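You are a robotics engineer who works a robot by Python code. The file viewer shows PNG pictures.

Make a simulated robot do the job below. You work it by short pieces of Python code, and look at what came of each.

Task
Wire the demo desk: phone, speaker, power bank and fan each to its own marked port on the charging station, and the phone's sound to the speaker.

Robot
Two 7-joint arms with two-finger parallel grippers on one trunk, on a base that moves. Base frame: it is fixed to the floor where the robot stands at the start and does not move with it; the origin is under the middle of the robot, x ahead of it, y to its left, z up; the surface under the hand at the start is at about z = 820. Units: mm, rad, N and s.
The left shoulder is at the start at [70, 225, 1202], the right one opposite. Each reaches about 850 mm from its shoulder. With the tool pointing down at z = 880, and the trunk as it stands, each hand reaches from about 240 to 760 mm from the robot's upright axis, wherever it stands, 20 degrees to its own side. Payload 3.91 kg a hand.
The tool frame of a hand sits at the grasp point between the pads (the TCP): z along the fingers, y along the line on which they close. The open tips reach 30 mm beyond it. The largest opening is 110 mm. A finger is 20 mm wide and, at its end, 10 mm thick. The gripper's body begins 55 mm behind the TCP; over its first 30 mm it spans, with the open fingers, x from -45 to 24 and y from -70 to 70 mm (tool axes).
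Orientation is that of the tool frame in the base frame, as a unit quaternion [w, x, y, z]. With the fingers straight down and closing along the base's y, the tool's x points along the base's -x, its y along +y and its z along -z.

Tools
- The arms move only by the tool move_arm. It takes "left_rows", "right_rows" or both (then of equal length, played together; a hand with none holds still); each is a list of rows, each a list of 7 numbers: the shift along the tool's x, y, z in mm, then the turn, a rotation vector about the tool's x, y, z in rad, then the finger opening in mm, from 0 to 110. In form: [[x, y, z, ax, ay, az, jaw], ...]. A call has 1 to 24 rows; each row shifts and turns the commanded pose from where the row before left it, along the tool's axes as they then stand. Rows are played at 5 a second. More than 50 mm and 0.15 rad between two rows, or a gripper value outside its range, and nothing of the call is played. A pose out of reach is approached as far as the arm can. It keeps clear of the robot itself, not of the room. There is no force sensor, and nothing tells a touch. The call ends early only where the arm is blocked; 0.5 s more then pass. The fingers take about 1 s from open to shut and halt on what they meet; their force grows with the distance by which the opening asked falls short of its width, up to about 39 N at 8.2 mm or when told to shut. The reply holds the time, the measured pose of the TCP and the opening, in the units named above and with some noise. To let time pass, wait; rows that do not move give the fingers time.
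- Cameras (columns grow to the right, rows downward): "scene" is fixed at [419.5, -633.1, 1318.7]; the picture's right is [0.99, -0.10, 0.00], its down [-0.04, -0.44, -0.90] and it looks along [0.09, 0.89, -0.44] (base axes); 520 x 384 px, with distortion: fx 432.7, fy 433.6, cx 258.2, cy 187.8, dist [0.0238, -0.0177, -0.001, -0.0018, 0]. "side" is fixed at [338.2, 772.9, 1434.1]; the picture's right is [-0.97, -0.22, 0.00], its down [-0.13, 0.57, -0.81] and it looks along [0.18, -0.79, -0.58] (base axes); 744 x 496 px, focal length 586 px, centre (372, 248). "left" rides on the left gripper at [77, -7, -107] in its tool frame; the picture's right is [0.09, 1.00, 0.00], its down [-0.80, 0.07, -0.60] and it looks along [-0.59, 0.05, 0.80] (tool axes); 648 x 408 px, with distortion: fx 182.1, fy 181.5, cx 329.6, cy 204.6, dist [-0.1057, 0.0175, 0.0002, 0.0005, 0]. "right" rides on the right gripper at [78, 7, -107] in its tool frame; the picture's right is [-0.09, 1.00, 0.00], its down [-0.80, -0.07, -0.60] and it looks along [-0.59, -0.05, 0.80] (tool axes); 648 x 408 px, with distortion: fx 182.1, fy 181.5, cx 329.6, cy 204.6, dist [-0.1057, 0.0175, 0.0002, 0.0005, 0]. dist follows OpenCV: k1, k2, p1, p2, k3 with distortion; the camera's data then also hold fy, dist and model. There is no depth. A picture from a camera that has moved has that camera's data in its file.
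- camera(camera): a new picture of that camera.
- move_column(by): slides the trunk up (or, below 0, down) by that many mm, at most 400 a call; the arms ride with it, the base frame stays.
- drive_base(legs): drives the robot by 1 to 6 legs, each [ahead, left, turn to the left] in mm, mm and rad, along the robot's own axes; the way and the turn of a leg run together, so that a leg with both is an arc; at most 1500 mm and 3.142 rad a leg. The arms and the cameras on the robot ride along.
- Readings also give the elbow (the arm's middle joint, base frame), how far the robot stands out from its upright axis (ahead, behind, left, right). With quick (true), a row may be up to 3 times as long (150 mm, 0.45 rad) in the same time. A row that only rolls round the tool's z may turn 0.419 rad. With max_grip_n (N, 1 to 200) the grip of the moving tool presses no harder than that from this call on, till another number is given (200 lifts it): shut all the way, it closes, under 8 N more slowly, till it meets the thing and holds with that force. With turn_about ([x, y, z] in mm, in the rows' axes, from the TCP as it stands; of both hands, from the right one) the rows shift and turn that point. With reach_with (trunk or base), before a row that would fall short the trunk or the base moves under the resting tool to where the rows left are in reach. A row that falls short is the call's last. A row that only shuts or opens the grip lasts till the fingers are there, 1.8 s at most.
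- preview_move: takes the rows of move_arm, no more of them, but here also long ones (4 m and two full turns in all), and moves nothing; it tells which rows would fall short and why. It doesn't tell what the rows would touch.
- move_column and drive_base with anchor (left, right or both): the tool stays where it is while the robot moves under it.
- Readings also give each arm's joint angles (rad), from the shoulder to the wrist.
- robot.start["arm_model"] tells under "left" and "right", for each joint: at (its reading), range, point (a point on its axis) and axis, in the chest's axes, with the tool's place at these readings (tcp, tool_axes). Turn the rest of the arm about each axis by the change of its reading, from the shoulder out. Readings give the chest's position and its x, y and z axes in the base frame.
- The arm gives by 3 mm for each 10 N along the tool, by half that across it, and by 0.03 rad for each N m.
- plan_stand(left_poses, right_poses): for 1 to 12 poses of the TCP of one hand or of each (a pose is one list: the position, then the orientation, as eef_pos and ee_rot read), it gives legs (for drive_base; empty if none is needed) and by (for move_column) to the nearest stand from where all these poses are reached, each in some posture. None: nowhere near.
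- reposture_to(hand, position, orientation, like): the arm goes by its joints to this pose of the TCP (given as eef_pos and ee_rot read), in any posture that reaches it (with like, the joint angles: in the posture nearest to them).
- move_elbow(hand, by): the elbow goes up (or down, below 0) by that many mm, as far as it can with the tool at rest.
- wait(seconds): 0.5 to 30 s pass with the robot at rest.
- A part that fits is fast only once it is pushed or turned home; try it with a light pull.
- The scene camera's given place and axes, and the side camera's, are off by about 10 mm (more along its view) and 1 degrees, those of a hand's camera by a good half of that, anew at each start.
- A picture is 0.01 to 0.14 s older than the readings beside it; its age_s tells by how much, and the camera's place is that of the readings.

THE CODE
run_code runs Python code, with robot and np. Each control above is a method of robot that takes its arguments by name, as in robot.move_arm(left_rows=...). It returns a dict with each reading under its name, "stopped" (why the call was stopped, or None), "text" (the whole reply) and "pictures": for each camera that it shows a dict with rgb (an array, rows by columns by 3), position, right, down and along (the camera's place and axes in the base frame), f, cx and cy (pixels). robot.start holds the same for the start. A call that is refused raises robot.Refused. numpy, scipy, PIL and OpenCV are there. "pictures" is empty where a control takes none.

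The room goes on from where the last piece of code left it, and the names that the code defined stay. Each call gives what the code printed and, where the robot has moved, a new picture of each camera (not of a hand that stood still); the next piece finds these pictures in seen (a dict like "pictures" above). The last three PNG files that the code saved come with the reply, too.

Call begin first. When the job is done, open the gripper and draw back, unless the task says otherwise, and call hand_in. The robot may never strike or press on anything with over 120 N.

Request:
begin()

```text
The code runs in /workdir/runs/start0.
t: 0.0
left_eef_pos: [307.8, 320.2, 1168.1]
left_ee_rot: [-0.001, 0.001, 1.0, -0.001]
left_width: 110.0
left_joint angles: [0.291, 2.349, 0.257, 2.269, -1.424, 0.934, 2.328]
left_elbow: [26.9, 436.1, 1414.0]
right_eef_pos: [375.5, 21.6, 1216.6]
right_ee_rot: [-0.001, 0.0, 1.0, -0.001]
right_width: 110.1
right_joint angles: [2.569, 0.145, -1.792, 1.648, -1.454, 0.976, 3.016]
right_elbow: [238.4, -250.3, 1452.0]
trunk travel left (down, up): [-697.0, 243.0]
robot x, y, heading: [1.7, 1.1, 0.005]
stands out: [421.0, 265.0, 517.0, 307.0]
chest position: [2.5, 0.9, 1201.2]
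chest axes: [[1.0, 0.0, -0.0026], [0.0, 1.0, -0.0015], [0.0026, 0.0015, 1.0]]
at 0 s; pictures: scene, right, left, side
```

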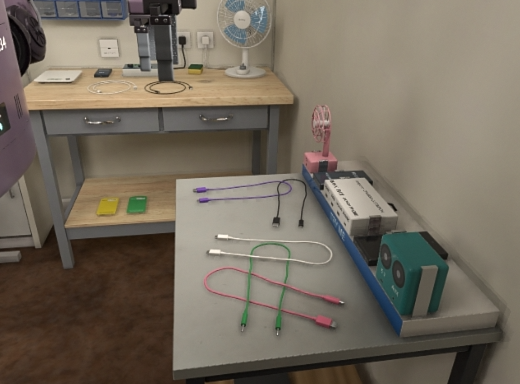

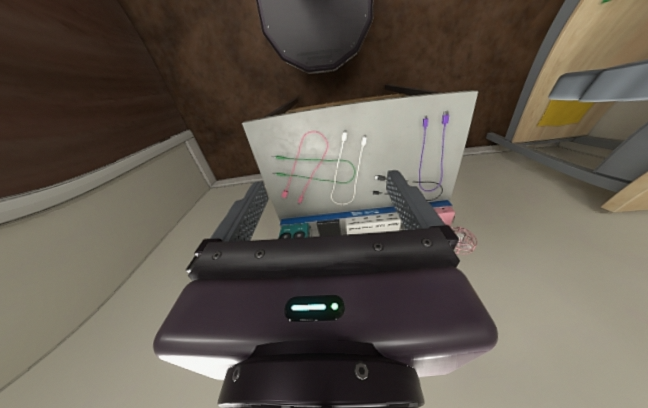

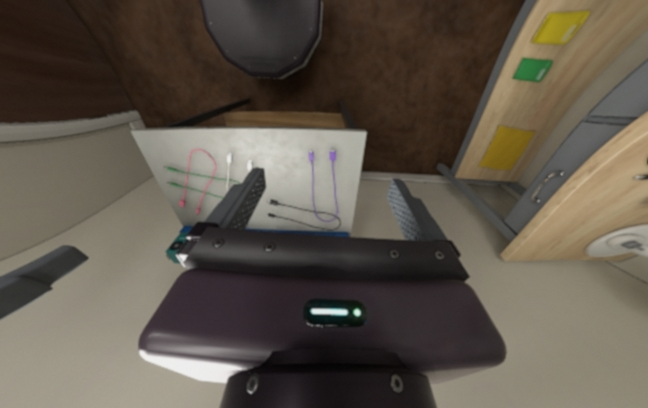

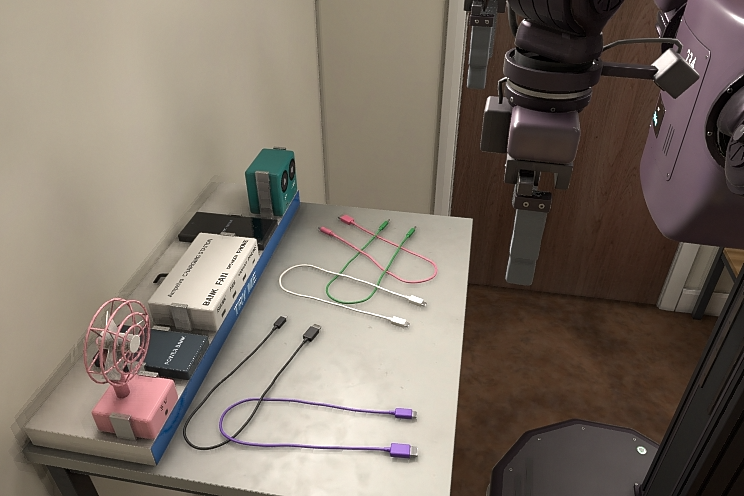

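```python
import cv2, time
from PIL import Image
print(robot.start.keys())
for k,v in robot.start['pictures'].items():
    print(k,{a:b for a,b in v.items() if a!='rgb'})
print(robot.start['arm_model'])
def crop(pic,box,s,name):
    im=Image.fromarray(pic['rgb'] if isinstance(pic,dict) else pic).crop(box)
    im=im.resize((int(im.width*s),int(im.height*s)),Image.BICUBIC); im.save(name); return im
P=robot.start['pictures']
crop(P['side'],(20,130,480,490),3,'a.png')
crop(P['scene'],(160,90,520,384),4,'b.png')
crop(P['right'],(230,80,500,260),5,'c.png')
```

```text
dict_keys(['stopped', 'text', 't', 'left_eef_pos', 'left_ee_rot', 'left_width', 'left_joint angles', 'left_elbow', 'right_eef_pos', 'right_ee_rot', 'right_width', 'right_joint angles', 'right_elbow', 'trunk travel left (down, up)', 'robot x, y, heading', 'stands out', 'chest position', 'chest axes', 'pictures', 'arm_model'])
scene {'position': array([ 419.5, -633.1, 1318.7]), 'right': array([ 0.9949, -0.1013,  0.    ]), 'down': array([-0.0446, -0.4379, -0.8979]), 'along': array([ 0.0909,  0.8933, -0.4402]), 'f': 432.7, 'cx': 258.2, 'cy': 187.8, 'fy': 433.6, 'dist': array([ 0.0238, -0.0177, -0.001 , -0.0018,  0.    ]), 'model': 'radial', 'age_s': 0.043}
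right {'position': array([ 297. ,   27.6, 1323.1]), 'right': array([ 0.0878,  0.9961, -0.0019]), 'down': array([ 0.8018, -0.0695,  0.5934]), 'along': array([ 0.591 , -0.0536, -0.8049]), 'f': 182.1, 'cx': 329.6, 'cy': 204.6, 'fy': 181.5, 'dist': array([-0.1057,  0.0175,  0.0002,  0.0005,  0.    ]), 'model': 'radial', 'age_s': 0.047}
left {'position': array([ 230. ,  313.7, 1274.1]), 'right': array([-8.93e-02,  9.96e-01, -7.00e-04]), 'down': array([0.8008, 0.0721, 0.5946]), 'along': array([ 0.5922,  0.0525, -0.804 ]), 'f': 182.1, 'cx': 329.6, 'cy': 204.6, 'fy': 181.5, 'dist': array([-0.1057,  0.0175,  0.0002,  0.0005,  0.    ]), 'model': 'radial', 'age_s': 0.04}
side {'position': array([ 338.2,  772.9, 1434.1]), 'right': array([-0.9744, -0.2247,  0.    ]), 'down': array([-0.1304,  0.5654, -0.8145]), 'along': array([ 0.183 , -0.7936, -0.5802]), 'f': 585.9, 'cx': 372.0, 'cy': 248.0, 'age_s': 0.028}
{'left': {'at': [0.29182, 2.34869, 0.25587, 2.2684, -1.42384, 0.93393, 2.32775], 'range': [[-1.15192, 2.96706], [-0.40143, 2.56563], [-2.56563, 2.56563], [0.03491, 2.51327], [-1.46608, 1.46608], [-2.00713, 2.00713], [-3.00197, 3.00197]], 'point': [[66.9, 153.2, 0.6], [66.9, 223.2, 0.7], [48.5, 287.2, 61.2], [23.2, 433.1, 211.5], [259.4, 272.5, 203.5], [301.0, 316.4, 159.2], [301.2, 316.5, 104.2]], 'axis': [[0.0, -1.0, -0.0015], [0.9569, -0.0004, 0.2903], [0.2037, -0.7114, -0.6726], [0.4422, 0.6798, -0.5851], [-0.4049, -0.4307, -0.8065], [-0.7269, 0.6867, -0.0018], [-0.0043, -0.002, 1.0]], 'slides': [False, False, False, False, False, False, False], 'tcp': [301.8, 316.8, -30.8], 'tool_axes': [[-1.0, 0.0, -0.0043], [0.0, 1.0, 0.002], [0.0043, 0.002, -1.0]]}, 'right': {'at': [2.5686, 0.14521, -1.79333, 1.64672, -1.45473, 0.97564, 3.01506], 'range': [[-1.15192, 2.96706], [-0.40143, 2.56563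], [-2.56563, 2.56563], [0.03491, 2.51327], [-1.46608, 1.46608], [-2.00713, 2.00713], [-3.00197, 3.00197]], 'point': [[66.9, -156.8, 0.1], [66.9, -226.8, 0.0], [115.0, -239.9, 75.0], [232.4, -251.3, 249.8], [306.3, 24.7, 248.7], [368.1, 16.9, 206.9], [368.4, 17.1, 151.9]], 'axis': [[0.0, -1.0, -0.0015], [0.8417, 0.0008, -0.54], [0.5343, -0.146, 0.8326], [-0.8037, 0.2175, 0.5539], [0.5526, -0.0723, 0.8303], [0.1261, 0.992, 0.0025], [0.0043, 0.0019, -1.0]], 'slides': [False, False, False, False, False, False, False], 'tcp': [368.9, 17.3, 16.9], 'tool_axes': [[-1.0, -0.0001, -0.0043], [-0.0001, 1.0, 0.0019], [0.0043, 0.0019, -1.0]]}}
at 0 s; pictures: a.png, b.png, c.png
```

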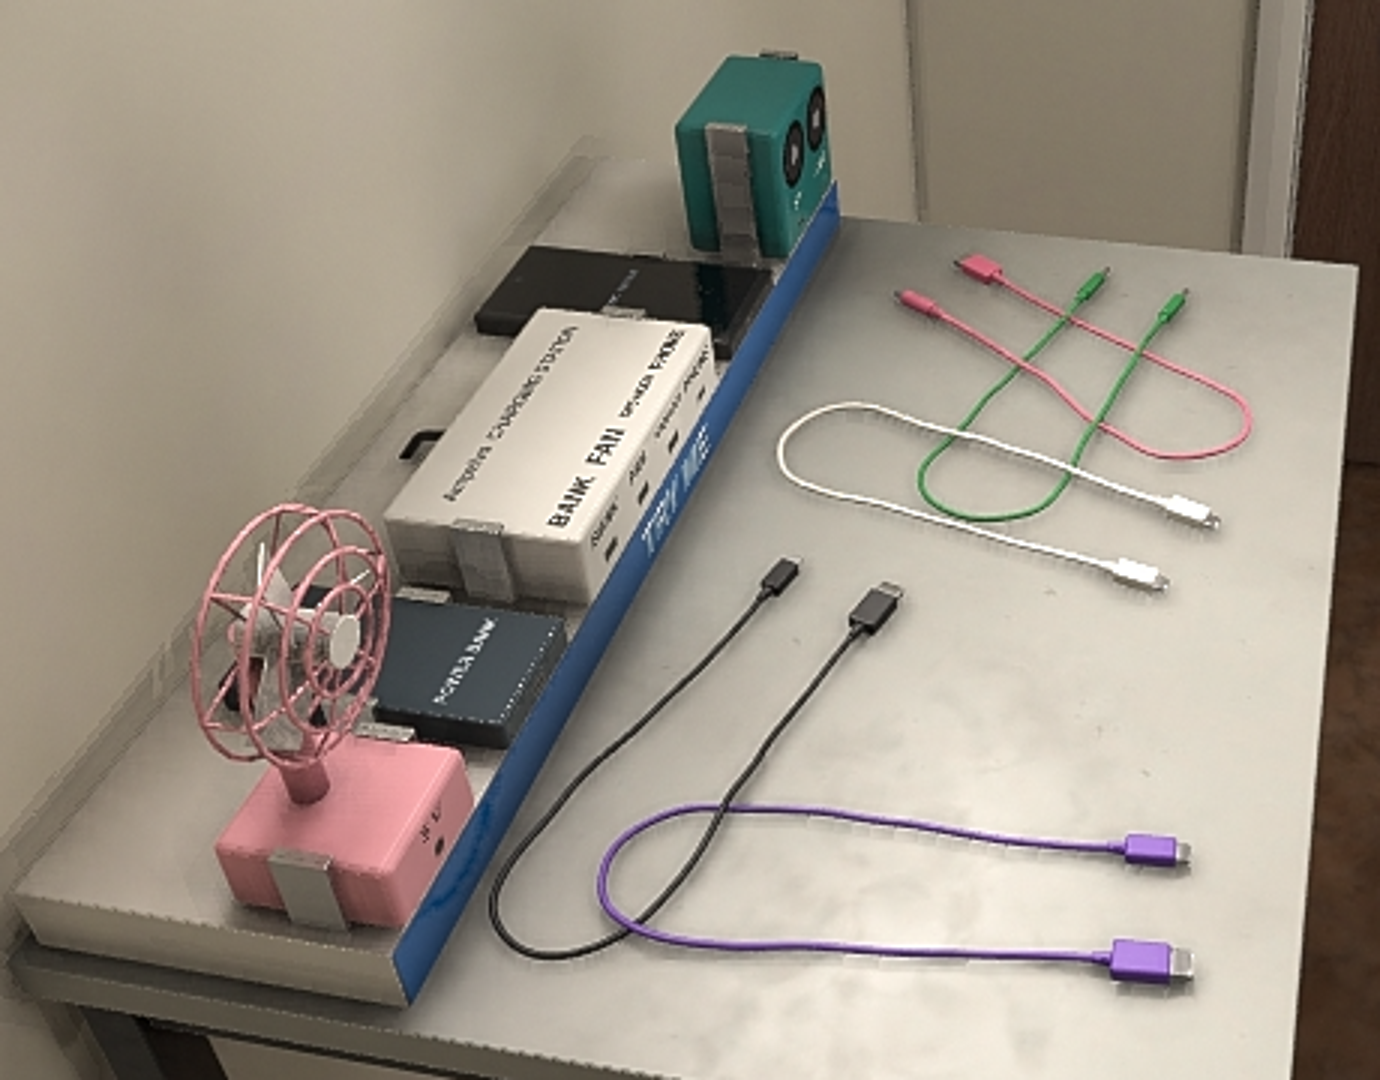

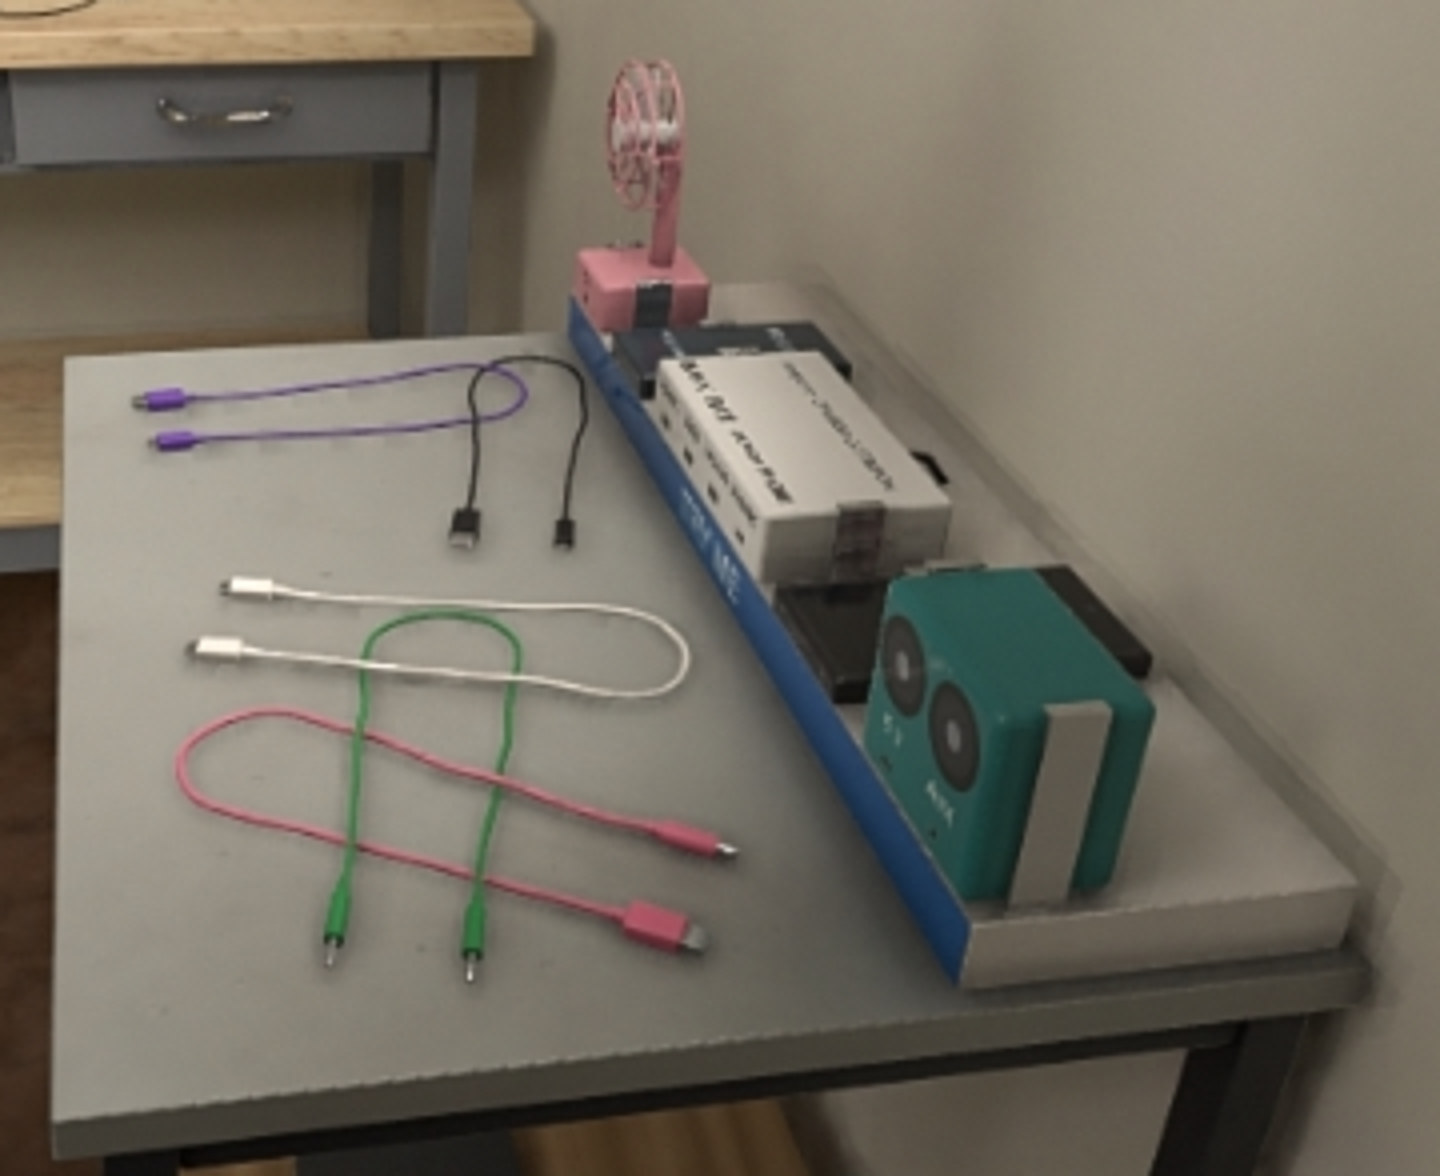

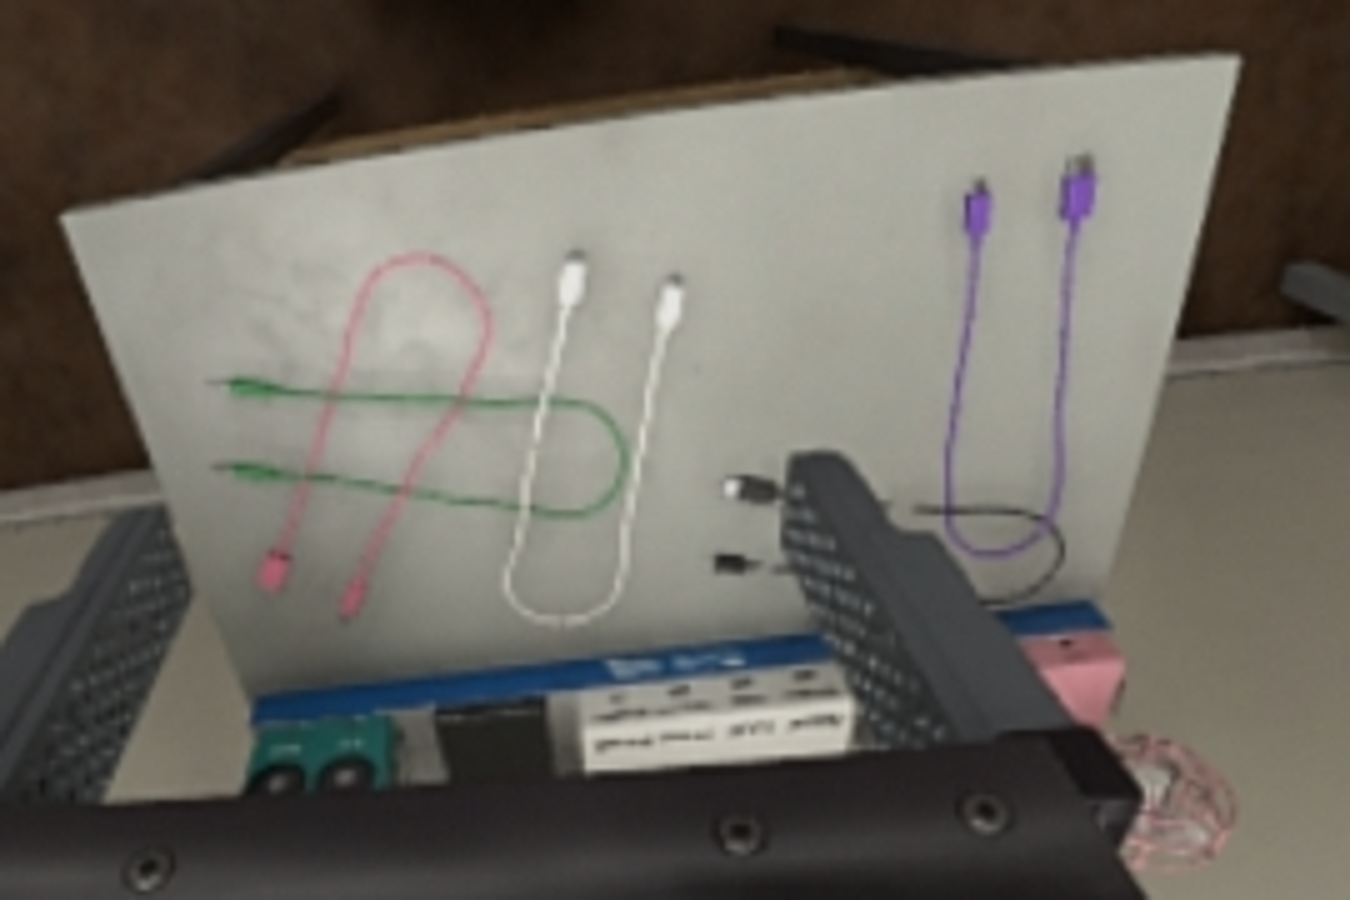

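```python
import os, pickle
print(os.getcwd())
from scipy.spatial.transform import Rotation as Rot
from scipy.optimize import least_squares
np.set_printoptions(precision=2,suppress=True,linewidth=160)
def q2R(q): return Rot.from_quat([q[1],q[2],q[3],q[0]]).as_matrix()
def R2q(R):
    x,y,z,w=Rot.from_matrix(R).as_quat(); return [w,x,y,z]
def camK(p):
    K=np.array([[p['f'],0,p['cx']],[0,p.get('fy',p['f']),p['cy']],[0,0,1.]])
    d=np.array(p.get('dist',np.zeros(5)),float)
    return K,d
def camR(p):
    R=np.array([p['right'],p['down'],p['along']],float).T
    U,S,Vt=np.linalg.svd(R); return U@Vt
def undist(p,uv):
    K,d=camK(p)
    uv=np.array(uv,float).reshape(-1,1,2)
    return cv2.undistortPointsIter(uv,K,d,None,None,(cv2.TERM_CRITERIA_COUNT|cv2.TERM_CRITERIA_EPS,100,1e-9)).reshape(-1,2)
def ray(p,uv):
    n=undist(p,uv); v=np.c_[n,np.ones(len(n))]@camR(p).T
    return v/np.linalg.norm(v,axis=1)[:,None]
def onz(p,uv,z):
    v=ray(p,uv); o=np.array(p['position'],float)
    return o+v*((z-o[2])/v[:,2])[:,None]
def proj(p,X):
    K,d=camK(p); X=np.array(X,float).reshape(-1,3)
    c=(X-p['position'])@camR(p); x=c[:,0]/c[:,2]; y=c[:,1]/c[:,2]; r2=x*x+y*y
    k=1+d[0]*r2+d[1]*r2*r2+d[4]*r2**3
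    xd=x*k+2*d[2]*x*y+d[3]*(r2+2*x*x); yd=y*k+d[2]*(r2+2*y*y)+2*d[3]*x*y
    return np.c_[K[0,0]*xd+K[0,2],K[1,1]*yd+K[1,2]]
def tri(obs):
    A=np.zeros((3,3));b=np.zeros(3)
    for p,uv in obs:
        v=ray(p,uv)[0]; M=np.eye(3)-np.outer(v,v); A+=M; b+=M@p['position']
    X=np.linalg.solve(A,b)
    return X,[np.round(proj(p,X)[0]-uv,1) for p,uv in obs]
S=P['side']
pts={'purpA':(404,451),'purpC':(404,413),'blkA':(311,333),'blkU':(280,322),'wh1':(398,321),'wh2':(416,300),'pinkA':(346,219),'pinkB':(326,231),'g1':(384,226),'g2':(411,233),'tabcorner':(472,219),'riserL':(156,465),'riserR':(300,202)}
for k,v in pts.items(): print(k,onz(S,v,823))
for k,v in {'tab1':(243,123),'tab2':(478,91),'ris1':(280,220),'ris2':(448,200)}.items(): print(k,onz(P['right'],v,820))
print(tri([(S,(224,313)),(P['scene'],(326.5,195.5))]))
print(tri([(S,(253.5,261)),(P['scene'],(345,224.5))]))
print(tri([(S,(166,412)),(P['scene'],(306.5,164))]))
print(tri([(S,(272,149)),(P['scene'],(420,232))]))
```

```text
/workdir/runs/start0
purpA [[398.16 340.65 823.  ]]
purpC [[408.45 284.76 823.  ]]
blkA [[570.56 170.69 823.  ]]
blkU [[624.07 158.35 823.  ]]
wh1 [[448.93 115.66 823.  ]]
wh2 [[430.23  60.82 823.  ]]
pinkA [[ 601.59 -145.77  823.  ]]
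pinkB [[627.29 -97.1  823.  ]]
g1 [[ 524.93 -138.2   823.  ]]
g2 [[ 470.92 -126.29  823.  ]]
tabcorner [[ 364.4  -200.47  823.  ]]
riserL [[680.49 425.46 823.  ]]
riserR [[ 708.68 -186.36  823.  ]]
tab1 [[ 375.43 -212.83  820.  ]]
tab2 [[341.3  399.91 820.  ]]
ris1 [[ 721.29 -194.96  820.  ]]
ris2 [[682.22 410.68 820.  ]]
(array([670.36, 218.29, 877.42]), [array([6.5, 3.6]), array([ 4. , -2.3])])
(array([677.61,  92.99, 875.89]), [array([5.9, 3.4]), array([ 4.6, -2.6])])
(array([660.73, 395.28, 880.51]), [array([8.3, 4.3]), array([ 3.6, -2.1])])
(array([ 719.55, -105.99,  974.96]), [array([1.3, 1.1]), array([ 1.7, -1.2])])
at 0 s; pictures: none, as the robot has not moved
```

```python
ST={'r':robot.start}
def upd(r):
    if 'left_eef_pos' in r: ST['r']=r
    return r
def pose(h,r=None):
    r=r or ST['r']; return np.array(r[h+'_eef_pos'],float),q2R(r[h+'_ee_rot'])
R0=np.diag([-1.,1,-1])
def Rz(a): return Rot.from_euler('z',a,degrees=True).as_matrix()
def Ry(a): return Rot.from_euler('y',a,degrees=True).as_matrix()
def Rx(a): return Rot.from_euler('x',a,degrees=True).as_matrix()
def ori(yaw=0,tilt=0,roll=0): return Rz(yaw)@Rx(roll)@Ry(-tilt)@R0
CMD={h:pose(h) for h in('left','right')}
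JAW={'left':110.,'right':110.}
def mkrows(p0,Ra,p1,Rb,j,step=40,astep=0.13,n=None):
    rv=Rot.from_matrix(Ra.T@Rb).as_rotvec()
    if n is None: n=int(max(1,np.ceil(np.linalg.norm(p1-p0)/step),np.ceil(np.linalg.norm(rv)/astep)))
    rows=[];R=Ra.copy();dR=Rot.from_rotvec(rv/n).as_matrix()
    for i in range(n):
        rows.append([*map(float,R.T@((p1-p0)/n)),*map(float,rv/n),float(j)]); R=R@dR
    return rows
def err(h):
    p,R=pose(h); return p-CMD[h][0],np.degrees(Rot.from_matrix(R@CMD[h][1].T).as_rotvec())
def go(h,p=None,R=None,jaw=None,step=40,astep=0.13,verbose=True,**kw):
    p0,Ra=CMD[h]
    p=p0 if p is None else np.array(p,float); R=Ra if R is None else R
    if jaw is not None: JAW[h]=jaw
    rows=mkrows(p0,Ra,p,R,JAW[h],step,astep)
    for i in range(0,len(rows),24):
        r=upd(robot.move_arm(**{h+'_rows':rows[i:i+24]},**kw))
        if r['stopped']:
            print('STOPPED',r['stopped']); CMD[h]=pose(h); return r
    CMD[h]=(p,R)
    if verbose: print(h,'at',pose(h)[0],'err',*err(h),'w',r[h+'_width'],'q',np.array(r[h+'_joint angles']))
    return r
def prev(h,p,R):
    p0,Ra=CMD[h]
    rows=mkrows(p0,Ra,np.array(p,float),R,JAW[h],n=8)
    return robot.preview_move(**{h+'_rows':rows})['text']
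print(prev('right',[560,-40,950],ori(0,30)))
print(prev('right',[660,-150,890],ori(3,25)))
print(prev('left',[640,390,890],ori(3,25)))
r=robot.camera(camera='right'); print(r.keys()); print(r['text'])
```

```text
right hand would fall short: row 1, 2, 3, 4, 5, 6, 7, 8 (row 1: joint 5, 7 at its end (1 is at the shoulder); short by 29.0 mm and 0.052 rad; another posture of the arm reaches the last pose; with reach_with the robot looks for a place from which the rows are in reach)
every row is in reach
every row is in reach
dict_keys(['stopped', 'text', 'taken', 'pictures'])
taken
at 0 s; pictures: scene, side
```

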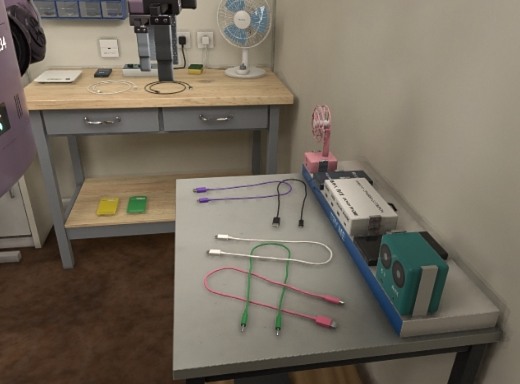

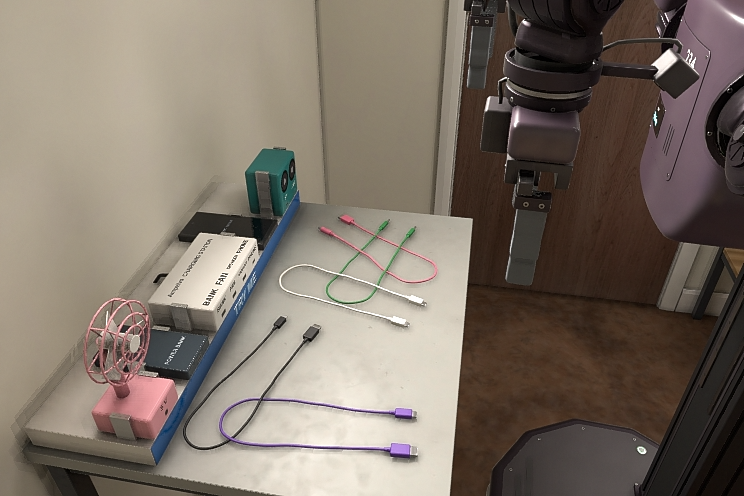

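```python
AM=robot.start['arm_model']
def fk(h,q,r=None,pts=False):
    m=AM[h]; r=r or ST['r']
    R=np.eye(3);t=np.zeros(3);PP=[];AX=[]
    for i in range(7):
        a=np.array(m['axis'][i]);a=a/np.linalg.norm(a);p=np.array(m['point'][i])
        PP.append(R@p+t);AX.append(R@a)
        th=q[i]-m['at'][i];Kx=np.array([[0,-a[2],a[1]],[a[2],0,-a[0]],[-a[1],a[0],0]])
        Ri=np.eye(3)+np.sin(th)*Kx+(1-np.cos(th))*Kx@Kx
        t=R@(p-Ri@p)+t;R=R@Ri
    C=np.array(r['chest axes']).T;c=np.array(r['chest position'])
    p=C@(R@np.array(m['tcp'])+t)+c;Rt=C@R@np.array(m['tool_axes']).T
    if pts: return p,Rt,np.array(PP)@C.T+c,np.array(AX)@C.T
    return p,Rt
def ik(h,p,R,q0,dz=0,w=3.0):
    rg=np.array(AM[h]['range']);mid=rg.mean(1);half=(rg[:,1]-rg[:,0])/2
    def f(q):
        a,B=fk(h,q)
        return np.r_[a+[0,0,dz]-p,200*Rot.from_matrix(B@R.T).as_rotvec(),w*((q-mid)/half)**3]
    s=least_squares(f,np.clip(q0,rg[:,0]+1e-3,rg[:,1]-1e-3),bounds=(rg[:,0],rg[:,1]))
    return s.x,np.linalg.norm(s.fun[:6]),np.min(np.minimum(s.x-rg[:,0],rg[:,1]-s.x))
def iks(h,p,R,n=12,dz=0):
    rg=np.array(AM[h]['range']);out=[];rs=np.random.RandomState(0)
    for i in range(n):
        q,e,m=ik(h,np.array(p,float),R,rs.uniform(rg[:,0],rg[:,1]),dz)
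        if e<3 and not any(np.abs(q-o[0]).max()<0.3 for o in out): out.append((q,e,m,fk(h,q,pts=True)[2][3]+[0,0,dz]))
    return out
for h in('left','right'): print(fk(h,ST['r'][h+'_joint angles'])[0],pose(h)[0])
for h,p,R in [('right',[660,-120,890],ori(3,25)),('right',[660,120,890],ori(3,25)),('right',[430,60,850],ori(180,20)),('right',[500,-130,850],ori(-90,20)),('left',[640,390,890],ori(3,25)),('left',[660,150,890],ori(3,25)),('left',[400,340,850],ori(180,20)),('left',[570,170,850],ori(-90,20))]:
    print(h,p)
    for o in iks(h,p,R): print('   ',o[0],round(o[1],1),round(o[2],2),o[3])
```

```text
[ 304.11  317.49 1169.04] [ 307.8  320.2 1168.1]
[ 370.83   18.58 1217.11] [ 375.5   21.6 1216.6]
right [660, -120, 890]
    [ 1.4   0.42 -1.52  1.18 -1.14 -0.4   2.17] 0.0 0.33 [ 347.55 -330.51 1155.75]
    [ 0.66  0.04 -0.19  1.27 -0.82 -1.44  0.94] 0.0 0.44 [ 267.97 -232.76  975.72]
right [660, 120, 890]
    [ 1.06 -0.32 -0.7   0.62 -0.6  -1.21  1.27] 0.1 0.08 [ 321.7  -120.19 1076.61]
right [430, 60, 850]
    [ 1.7  -0.16 -2.16  1.18 -1.12  0.69 -0.21] 0.1 0.24 [ 361.56 -160.28 1228.34]
right [500, -130, 850]
    [ 1.82  0.08 -2.32  1.44 -1.23  0.25 -1.86] 0.1 0.24 [ 363.85 -235.25 1261.41]
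left [640, 390, 890]
    [ 1.36  0.96 -1.48  1.24 -1.04 -0.21  1.83] 0.0 0.43 [ 254.08  458.4  1163.92]
    [ 0.58  0.17  0.43  1.31 -0.77 -1.47  0.36] 0.0 0.53 [246.93 282.07 965.75]
left [660, 150, 890]
    [ 1.4   0.47 -1.52  1.2  -1.16 -0.42  2.25] 0.0 0.31 [ 341.81  343.24 1156.53]
    [ 0.63  0.07 -0.16  1.31 -0.77 -1.46  0.96] 0.0 0.47 [262.48 240.97 971.52]
left [400, 340, 850]
    [-1.07  2.44  0.41  1.71 -0.98  0.54 -0.77] 0.1 0.09 [ 282.67  412.59 1298.32]
    [ 1.85  0.9  -2.32  1.64 -1.31  0.36 -0.92] 0.0 0.16 [ 263.83  449.74 1242.61]
    [ 1.93 -0.26  2.42  1.73  0.85  0.59  0.19] 0.1 0.14 [ 348.82  159.65 1291.86]
left [570, 170, 850]
    [ 1.54  0.63 -1.87  1.27 -1.04  0.34  0.7 ] 0.0 0.43 [ 322.6   385.63 1186.85]
    [ 1.84 -0.27  2.53  1.25  1.09  0.3   2.2 ] 0.0 0.03 [ 355.52  154.66 1262.44]
    [ 0.5  -0.18  0.14  1.39  0.39 -1.91 -1.98] 0.0 0.1 [227.88 174.24 950.78]
at 0 s; pictures: none, as the robot has not moved
```

```python
print(prev('right',[580,-130,1000],ori(0,25)))
print(prev('left',[560,300,1000],ori(0,25)))
LOG=[]
def snap(c,n=1,tag=''):
    ims=[];ps=[]
    for i in range(n):
        p=robot.camera(camera=c)['pictures'][c]; ims.append(p['rgb'].astype(np.float32)); ps.append(p)
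    p=dict(ps[-1]); p['rgb']=np.clip(np.mean(ims,0)+.5,0,255).astype(np.uint8); p['cam']=c; p['tag']=tag
    p['position']=np.mean([x['position'] for x in ps],0)
    for k in('right','down','along'): p[k]=np.mean([x[k] for x in ps],0)
    p['poses']={h:pose(h) for h in('left','right')}; p['cmd']=dict(CMD); p['jaw']=dict(JAW)
    p['all']=[(x['position'],camR(x)) for x in ps]
    LOG.append(p); p['id']=len(LOG)-1
    return p
q,e,m=ik('right',np.array([580,-130,1000.]),ori(0,25),[1.4,.42,-1.5,1.2,-1.1,-.4,2.2]);print(q,e,m)
r=upd(robot.reposture_to(hand='right',position=[580,-130,1000],orientation=R2q(ori(0,25)),like=list(map(float,q))));print(r['text'])
CMD['right']=(np.array([580,-130,1000.]),ori(0,25));print(err('right'))
q,e,m=ik('left',np.array([560,300,1000.]),ori(0,25),[1.4,.9,-1.5,1.2,-1.1,-.4,1.9]);print(q,e,m)
r=upd(robot.reposture_to(hand='left',position=[560,300,1000],orientation=R2q(ori(0,25)),like=list(map(float,q))));print(r['text'])
CMD['left']=(np.array([560,300,1000.]),ori(0,25));print(err('left'))
```

```text
every row is in reach
every row is in reach
[ 1.92  0.56 -1.9   1.69 -1.2  -0.12  2.69] 0.05837167662409116 0.26431448172482885
t: 2.7
left_eef_pos: [307.8, 319.8, 1168.2]
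left_ee_rot: [-0.001, 0.001, 1.0, -0.001]
left_width: 110.0
left_joint angles: [0.297, 2.349, 0.253, 2.265, -1.428, 0.939, 2.321]
left_elbow: [26.6, 436.6, 1411.8]
right_eef_pos: [580.4, -130.4, 999.4]
right_ee_rot: [0.217, -0.001, 0.976, 0.001]
right_width: 110.1
right_joint angles: [1.883, 0.588, -1.843, 1.705, -1.239, -0.15, 2.676]
right_elbow: [318.4, -373.0, 1277.2]
trunk travel left (down, up): [-697.0, 243.0]
robot x, y, heading: [1.7, 1.1, 0.005]
stands out: [602.0, 265.0, 516.0, 447.0]
chest position: [4.0, 0.4, 1200.0]
chest axes: [[1.0, 0.0, -0.0033], [0.0, 1.0, -0.0007], [0.0033, 0.0007, 1.0]]
(array([ 0.4, -0.4, -0.6]), array([ 0.09, -0.07,  0.14]))
[ 1.9   1.07 -1.85  1.8  -1.21 -0.13  2.28] 0.049193550754326236 0.25124635316208654
t: 7.2
left_eef_pos: [560.7, 299.9, 999.4]
left_ee_rot: [0.216, 0.001, 0.976, -0.001]
left_width: 110.0
left_joint angles: [1.834, 1.084, -1.763, 1.815, -1.251, -0.162, 2.283]
left_elbow: [224.0, 482.2, 1239.3]
right_eef_pos: [579.9, -130.0, 1001.0]
right_ee_rot: [0.217, -0.001, 0.976, 0.001]
right_width: 110.1
right_joint angles: [1.883, 0.59, -1.841, 1.71, -1.243, -0.152, 2.679]
right_elbow: [317.8, -375.6, 1274.0]
trunk travel left (down, up): [-697.0, 243.0]
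robot x, y, heading: [1.7, 1.1, 0.005]
stands out: [602.0, 265.0, 553.0, 448.0]
chest position: [5.3, 2.2, 1200.5]
chest axes: [[1.0, 0.0, -0.0044], [0.0, 1.0, -0.0008], [0.0044, 0.0008, 1.0]]
(array([ 0.7, -0.1, -0.6]), array([-0.09,  0.04, -0.14]))
at 7 s; pictures: scene, right, left, side
```

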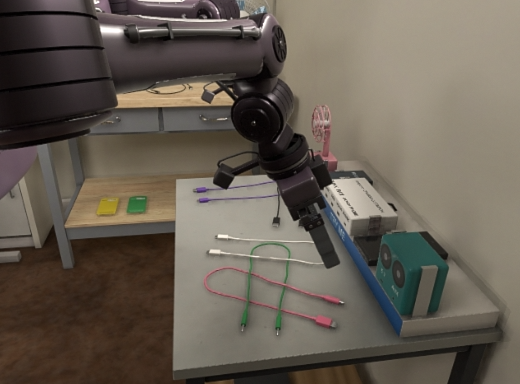

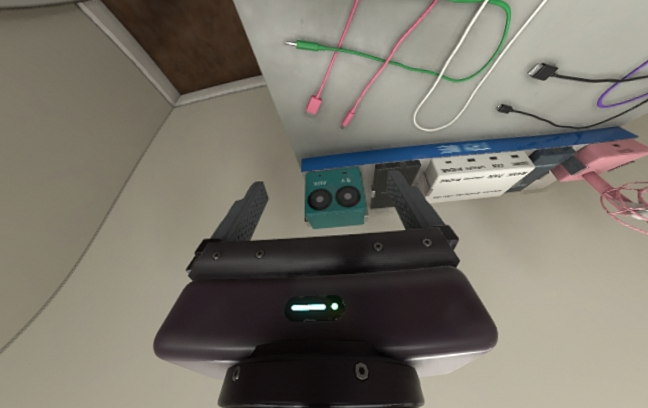

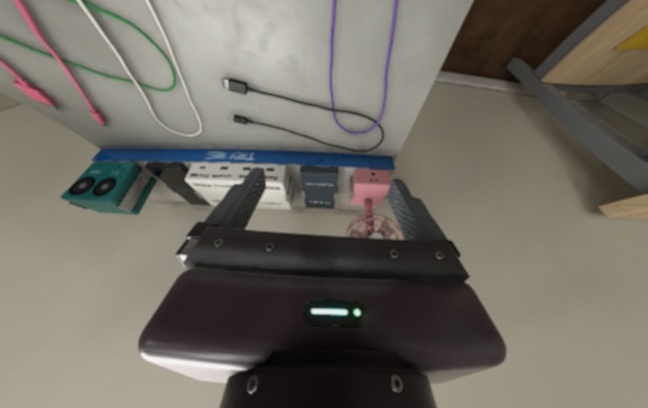

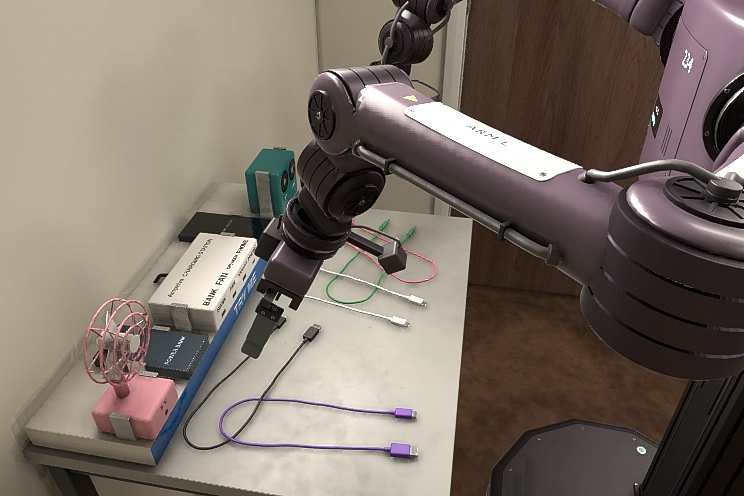

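```python
t0=time.time()
ps=[robot.camera(camera='right')['pictures']['right'] for i in range(6)]
print(time.time()-t0)
for p in ps: print(p['position'],np.round(p['along'],4).tolist(),np.round(p['right'],4).tolist(),p['age_s'])
print(np.std([p['rgb'].astype(float) for p in ps],0).mean())
for i in range(5):
    r=upd(robot.wait(seconds=0.5)); print(r['right_eef_pos'],r['right_ee_rot'],r['right_joint angles'],r['chest position'],r['chest axes'][0],r['pictures'].keys())
p=snap('right',4)
print(p['position'])
crop(p,(270,20,640,240),4,'a.png')
```

```text
6.342637777328491
[ 464.1 -125.8 1065.4] [0.8771, -0.048, -0.4779] [0.0762, 0.9964, 0.0397] 0.027
[ 464.1 -125.8 1065.4] [0.8771, -0.048, -0.4779] [0.0762, 0.9964, 0.0397] 0.027
[ 464.1 -125.8 1065.4] [0.8771, -0.048, -0.4779] [0.0762, 0.9964, 0.0397] 0.027
[ 464.1 -125.8 1065.4] [0.8771, -0.048, -0.4779] [0.0762, 0.9964, 0.0397] 0.027
[ 464.1 -125.8 1065.4] [0.8771, -0.048, -0.4779] [0.0762, 0.9964, 0.0397] 0.027
[ 464.1 -125.8 1065.4] [0.8771, -0.048, -0.4779] [0.0762, 0.9964, 0.0397] 0.027
3.855546388544033
[579.9, -129.9, 1001.0] [0.217, -0.001, 0.976, 0.001] [1.883, 0.59, -1.841, 1.71, -1.243, -0.152, 2.679] [5.3, 2.2, 1200.5] [1.0, 0.0, -0.0044] dict_keys([])
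[579.9, -129.9, 1001.0] [0.217, -0.001, 0.976, 0.001] [1.883, 0.59, -1.841, 1.71, -1.243, -0.152, 2.679] [5.3, 2.2, 1200.5] [1.0, 0.0, -0.0044] dict_keys([])
[579.9, -129.9, 1001.0] [0.217, -0.001, 0.976, 0.001] [1.883, 0.59, -1.841, 1.71, -1.243, -0.152, 2.679] [5.3, 2.2, 1200.5] [1.0, 0.0, -0.0044] dict_keys([])
[579.9, -129.9, 1001.0] [0.217, -0.001, 0.976, 0.001] [1.883, 0.59, -1.841, 1.71, -1.243, -0.152, 2.679] [5.3, 2.2, 1200.5] [1.0, 0.0, -0.0044] dict_keys([])
[579.9, -129.9, 1001.0] [0.217, -0.001, 0.976, 0.001] [1.883, 0.59, -1.841, 1.71, -1.243, -0.152, 2.679] [5.3, 2.2, 1200.5] [1.0, 0.0, -0.0044] dict_keys([])
[ 464.1 -125.7 1065.4]
at 10 s; pictures: scene, side, a.png
```

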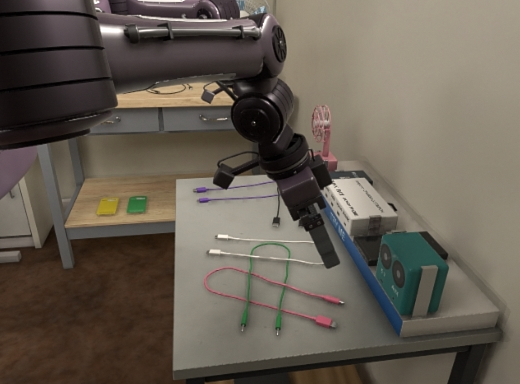

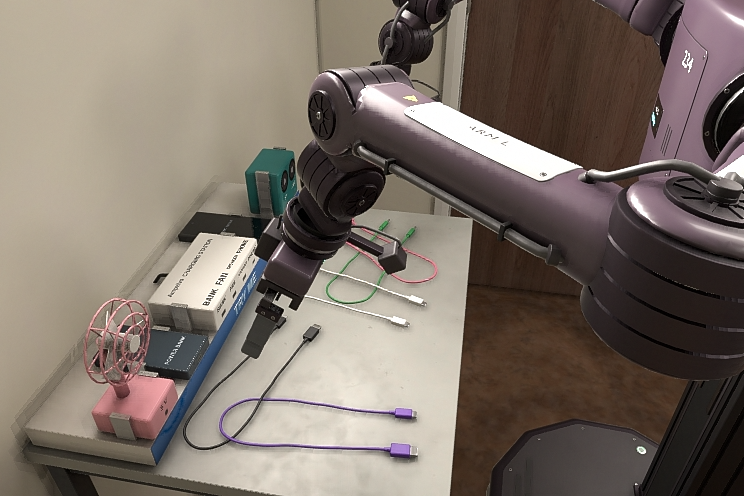

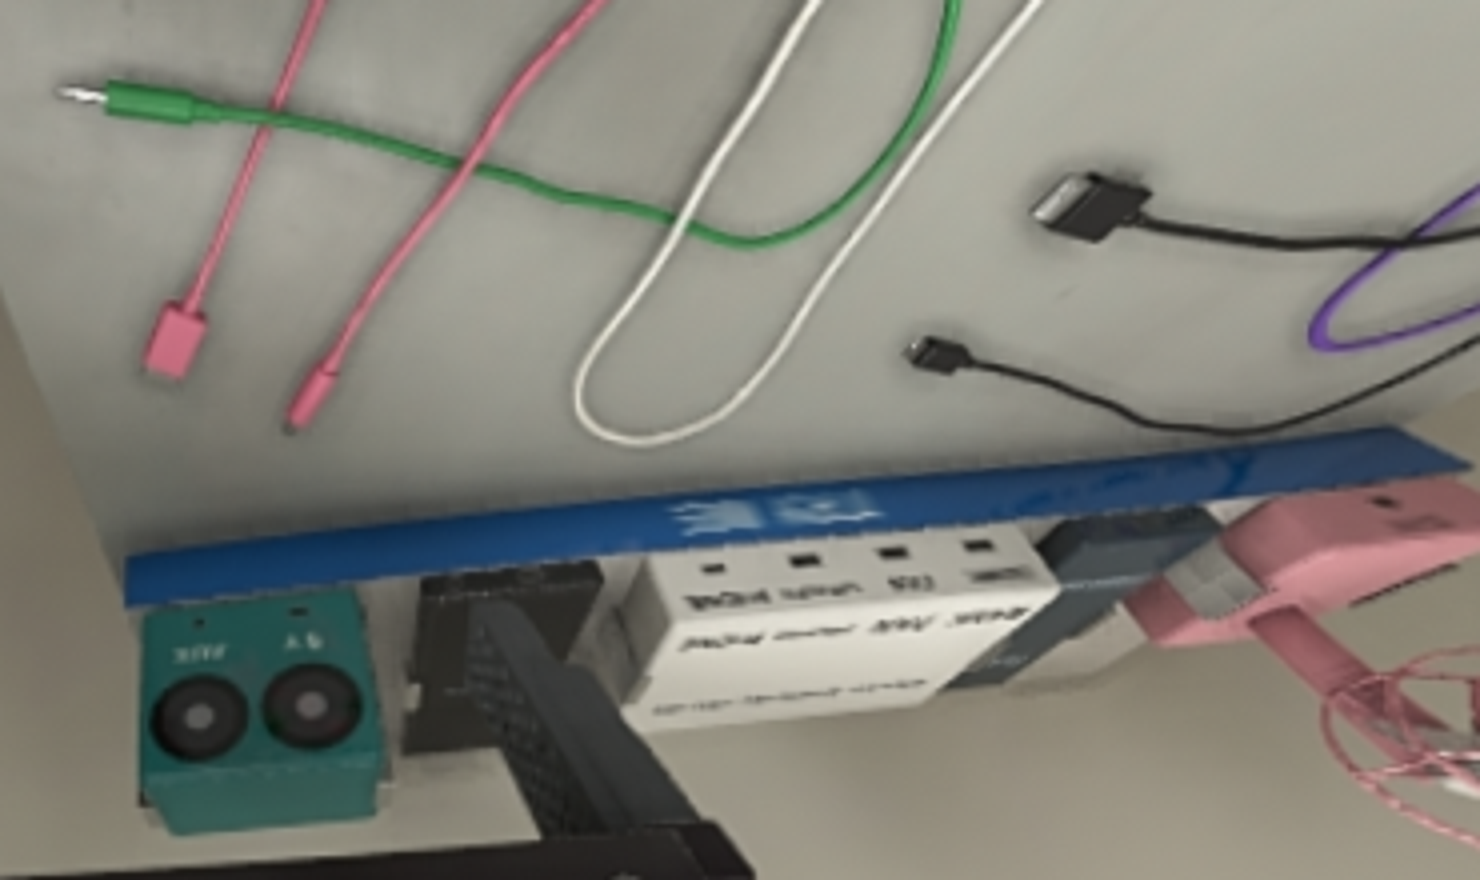

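```python
V={}
go('left',[520,380,1020],ori(0,25))
for nm,p,R in [('r1',[640,-130,910],ori(3,35)),('r2',[640,-30,910],ori(3,35)),('r3',[635,80,910],ori(3,35))]:
    go('right',p,R); upd(robot.wait(seconds=0.5)); V[nm]=snap('right',3,nm)
    im=Image.fromarray(V[nm]['rgb']).crop((150,30,550,260)).resize((1600,920),Image.BICUBIC).rotate(180); im.save(nm+'.png')
```

```text
left at [ 520.1  379.7 1020.1] err [ 0.1 -0.3  0.1] [-0.14 -0.07  0.09] w 110.0 q [ 1.88  1.35 -1.71  1.88 -1.32 -0.11  2.09]
right at [ 637.2 -131.2  910.4] err [-2.8 -1.2  0.4] [-0.14  0.19  0.08] w 110.1 q [ 1.7   0.56 -1.96  1.56 -0.87 -0.38  2.46]
right at [638.8 -31.4 911.9] err [-1.2 -1.4  1.9] [0.08 0.2  0.15] w 110.1 q [ 1.65  0.28 -1.89  1.4  -0.98 -0.41  2.59]
right at [634.4  80.8 912.2] err [-0.6  0.8  2.2] [-0.03  0.2   0.12] w 110.1 q [ 1.62 -0.08 -1.88  1.09 -1.05 -0.37  2.68]
at 16 s; pictures: scene, right, left, side, r1.png, r2.png, r3.png
```

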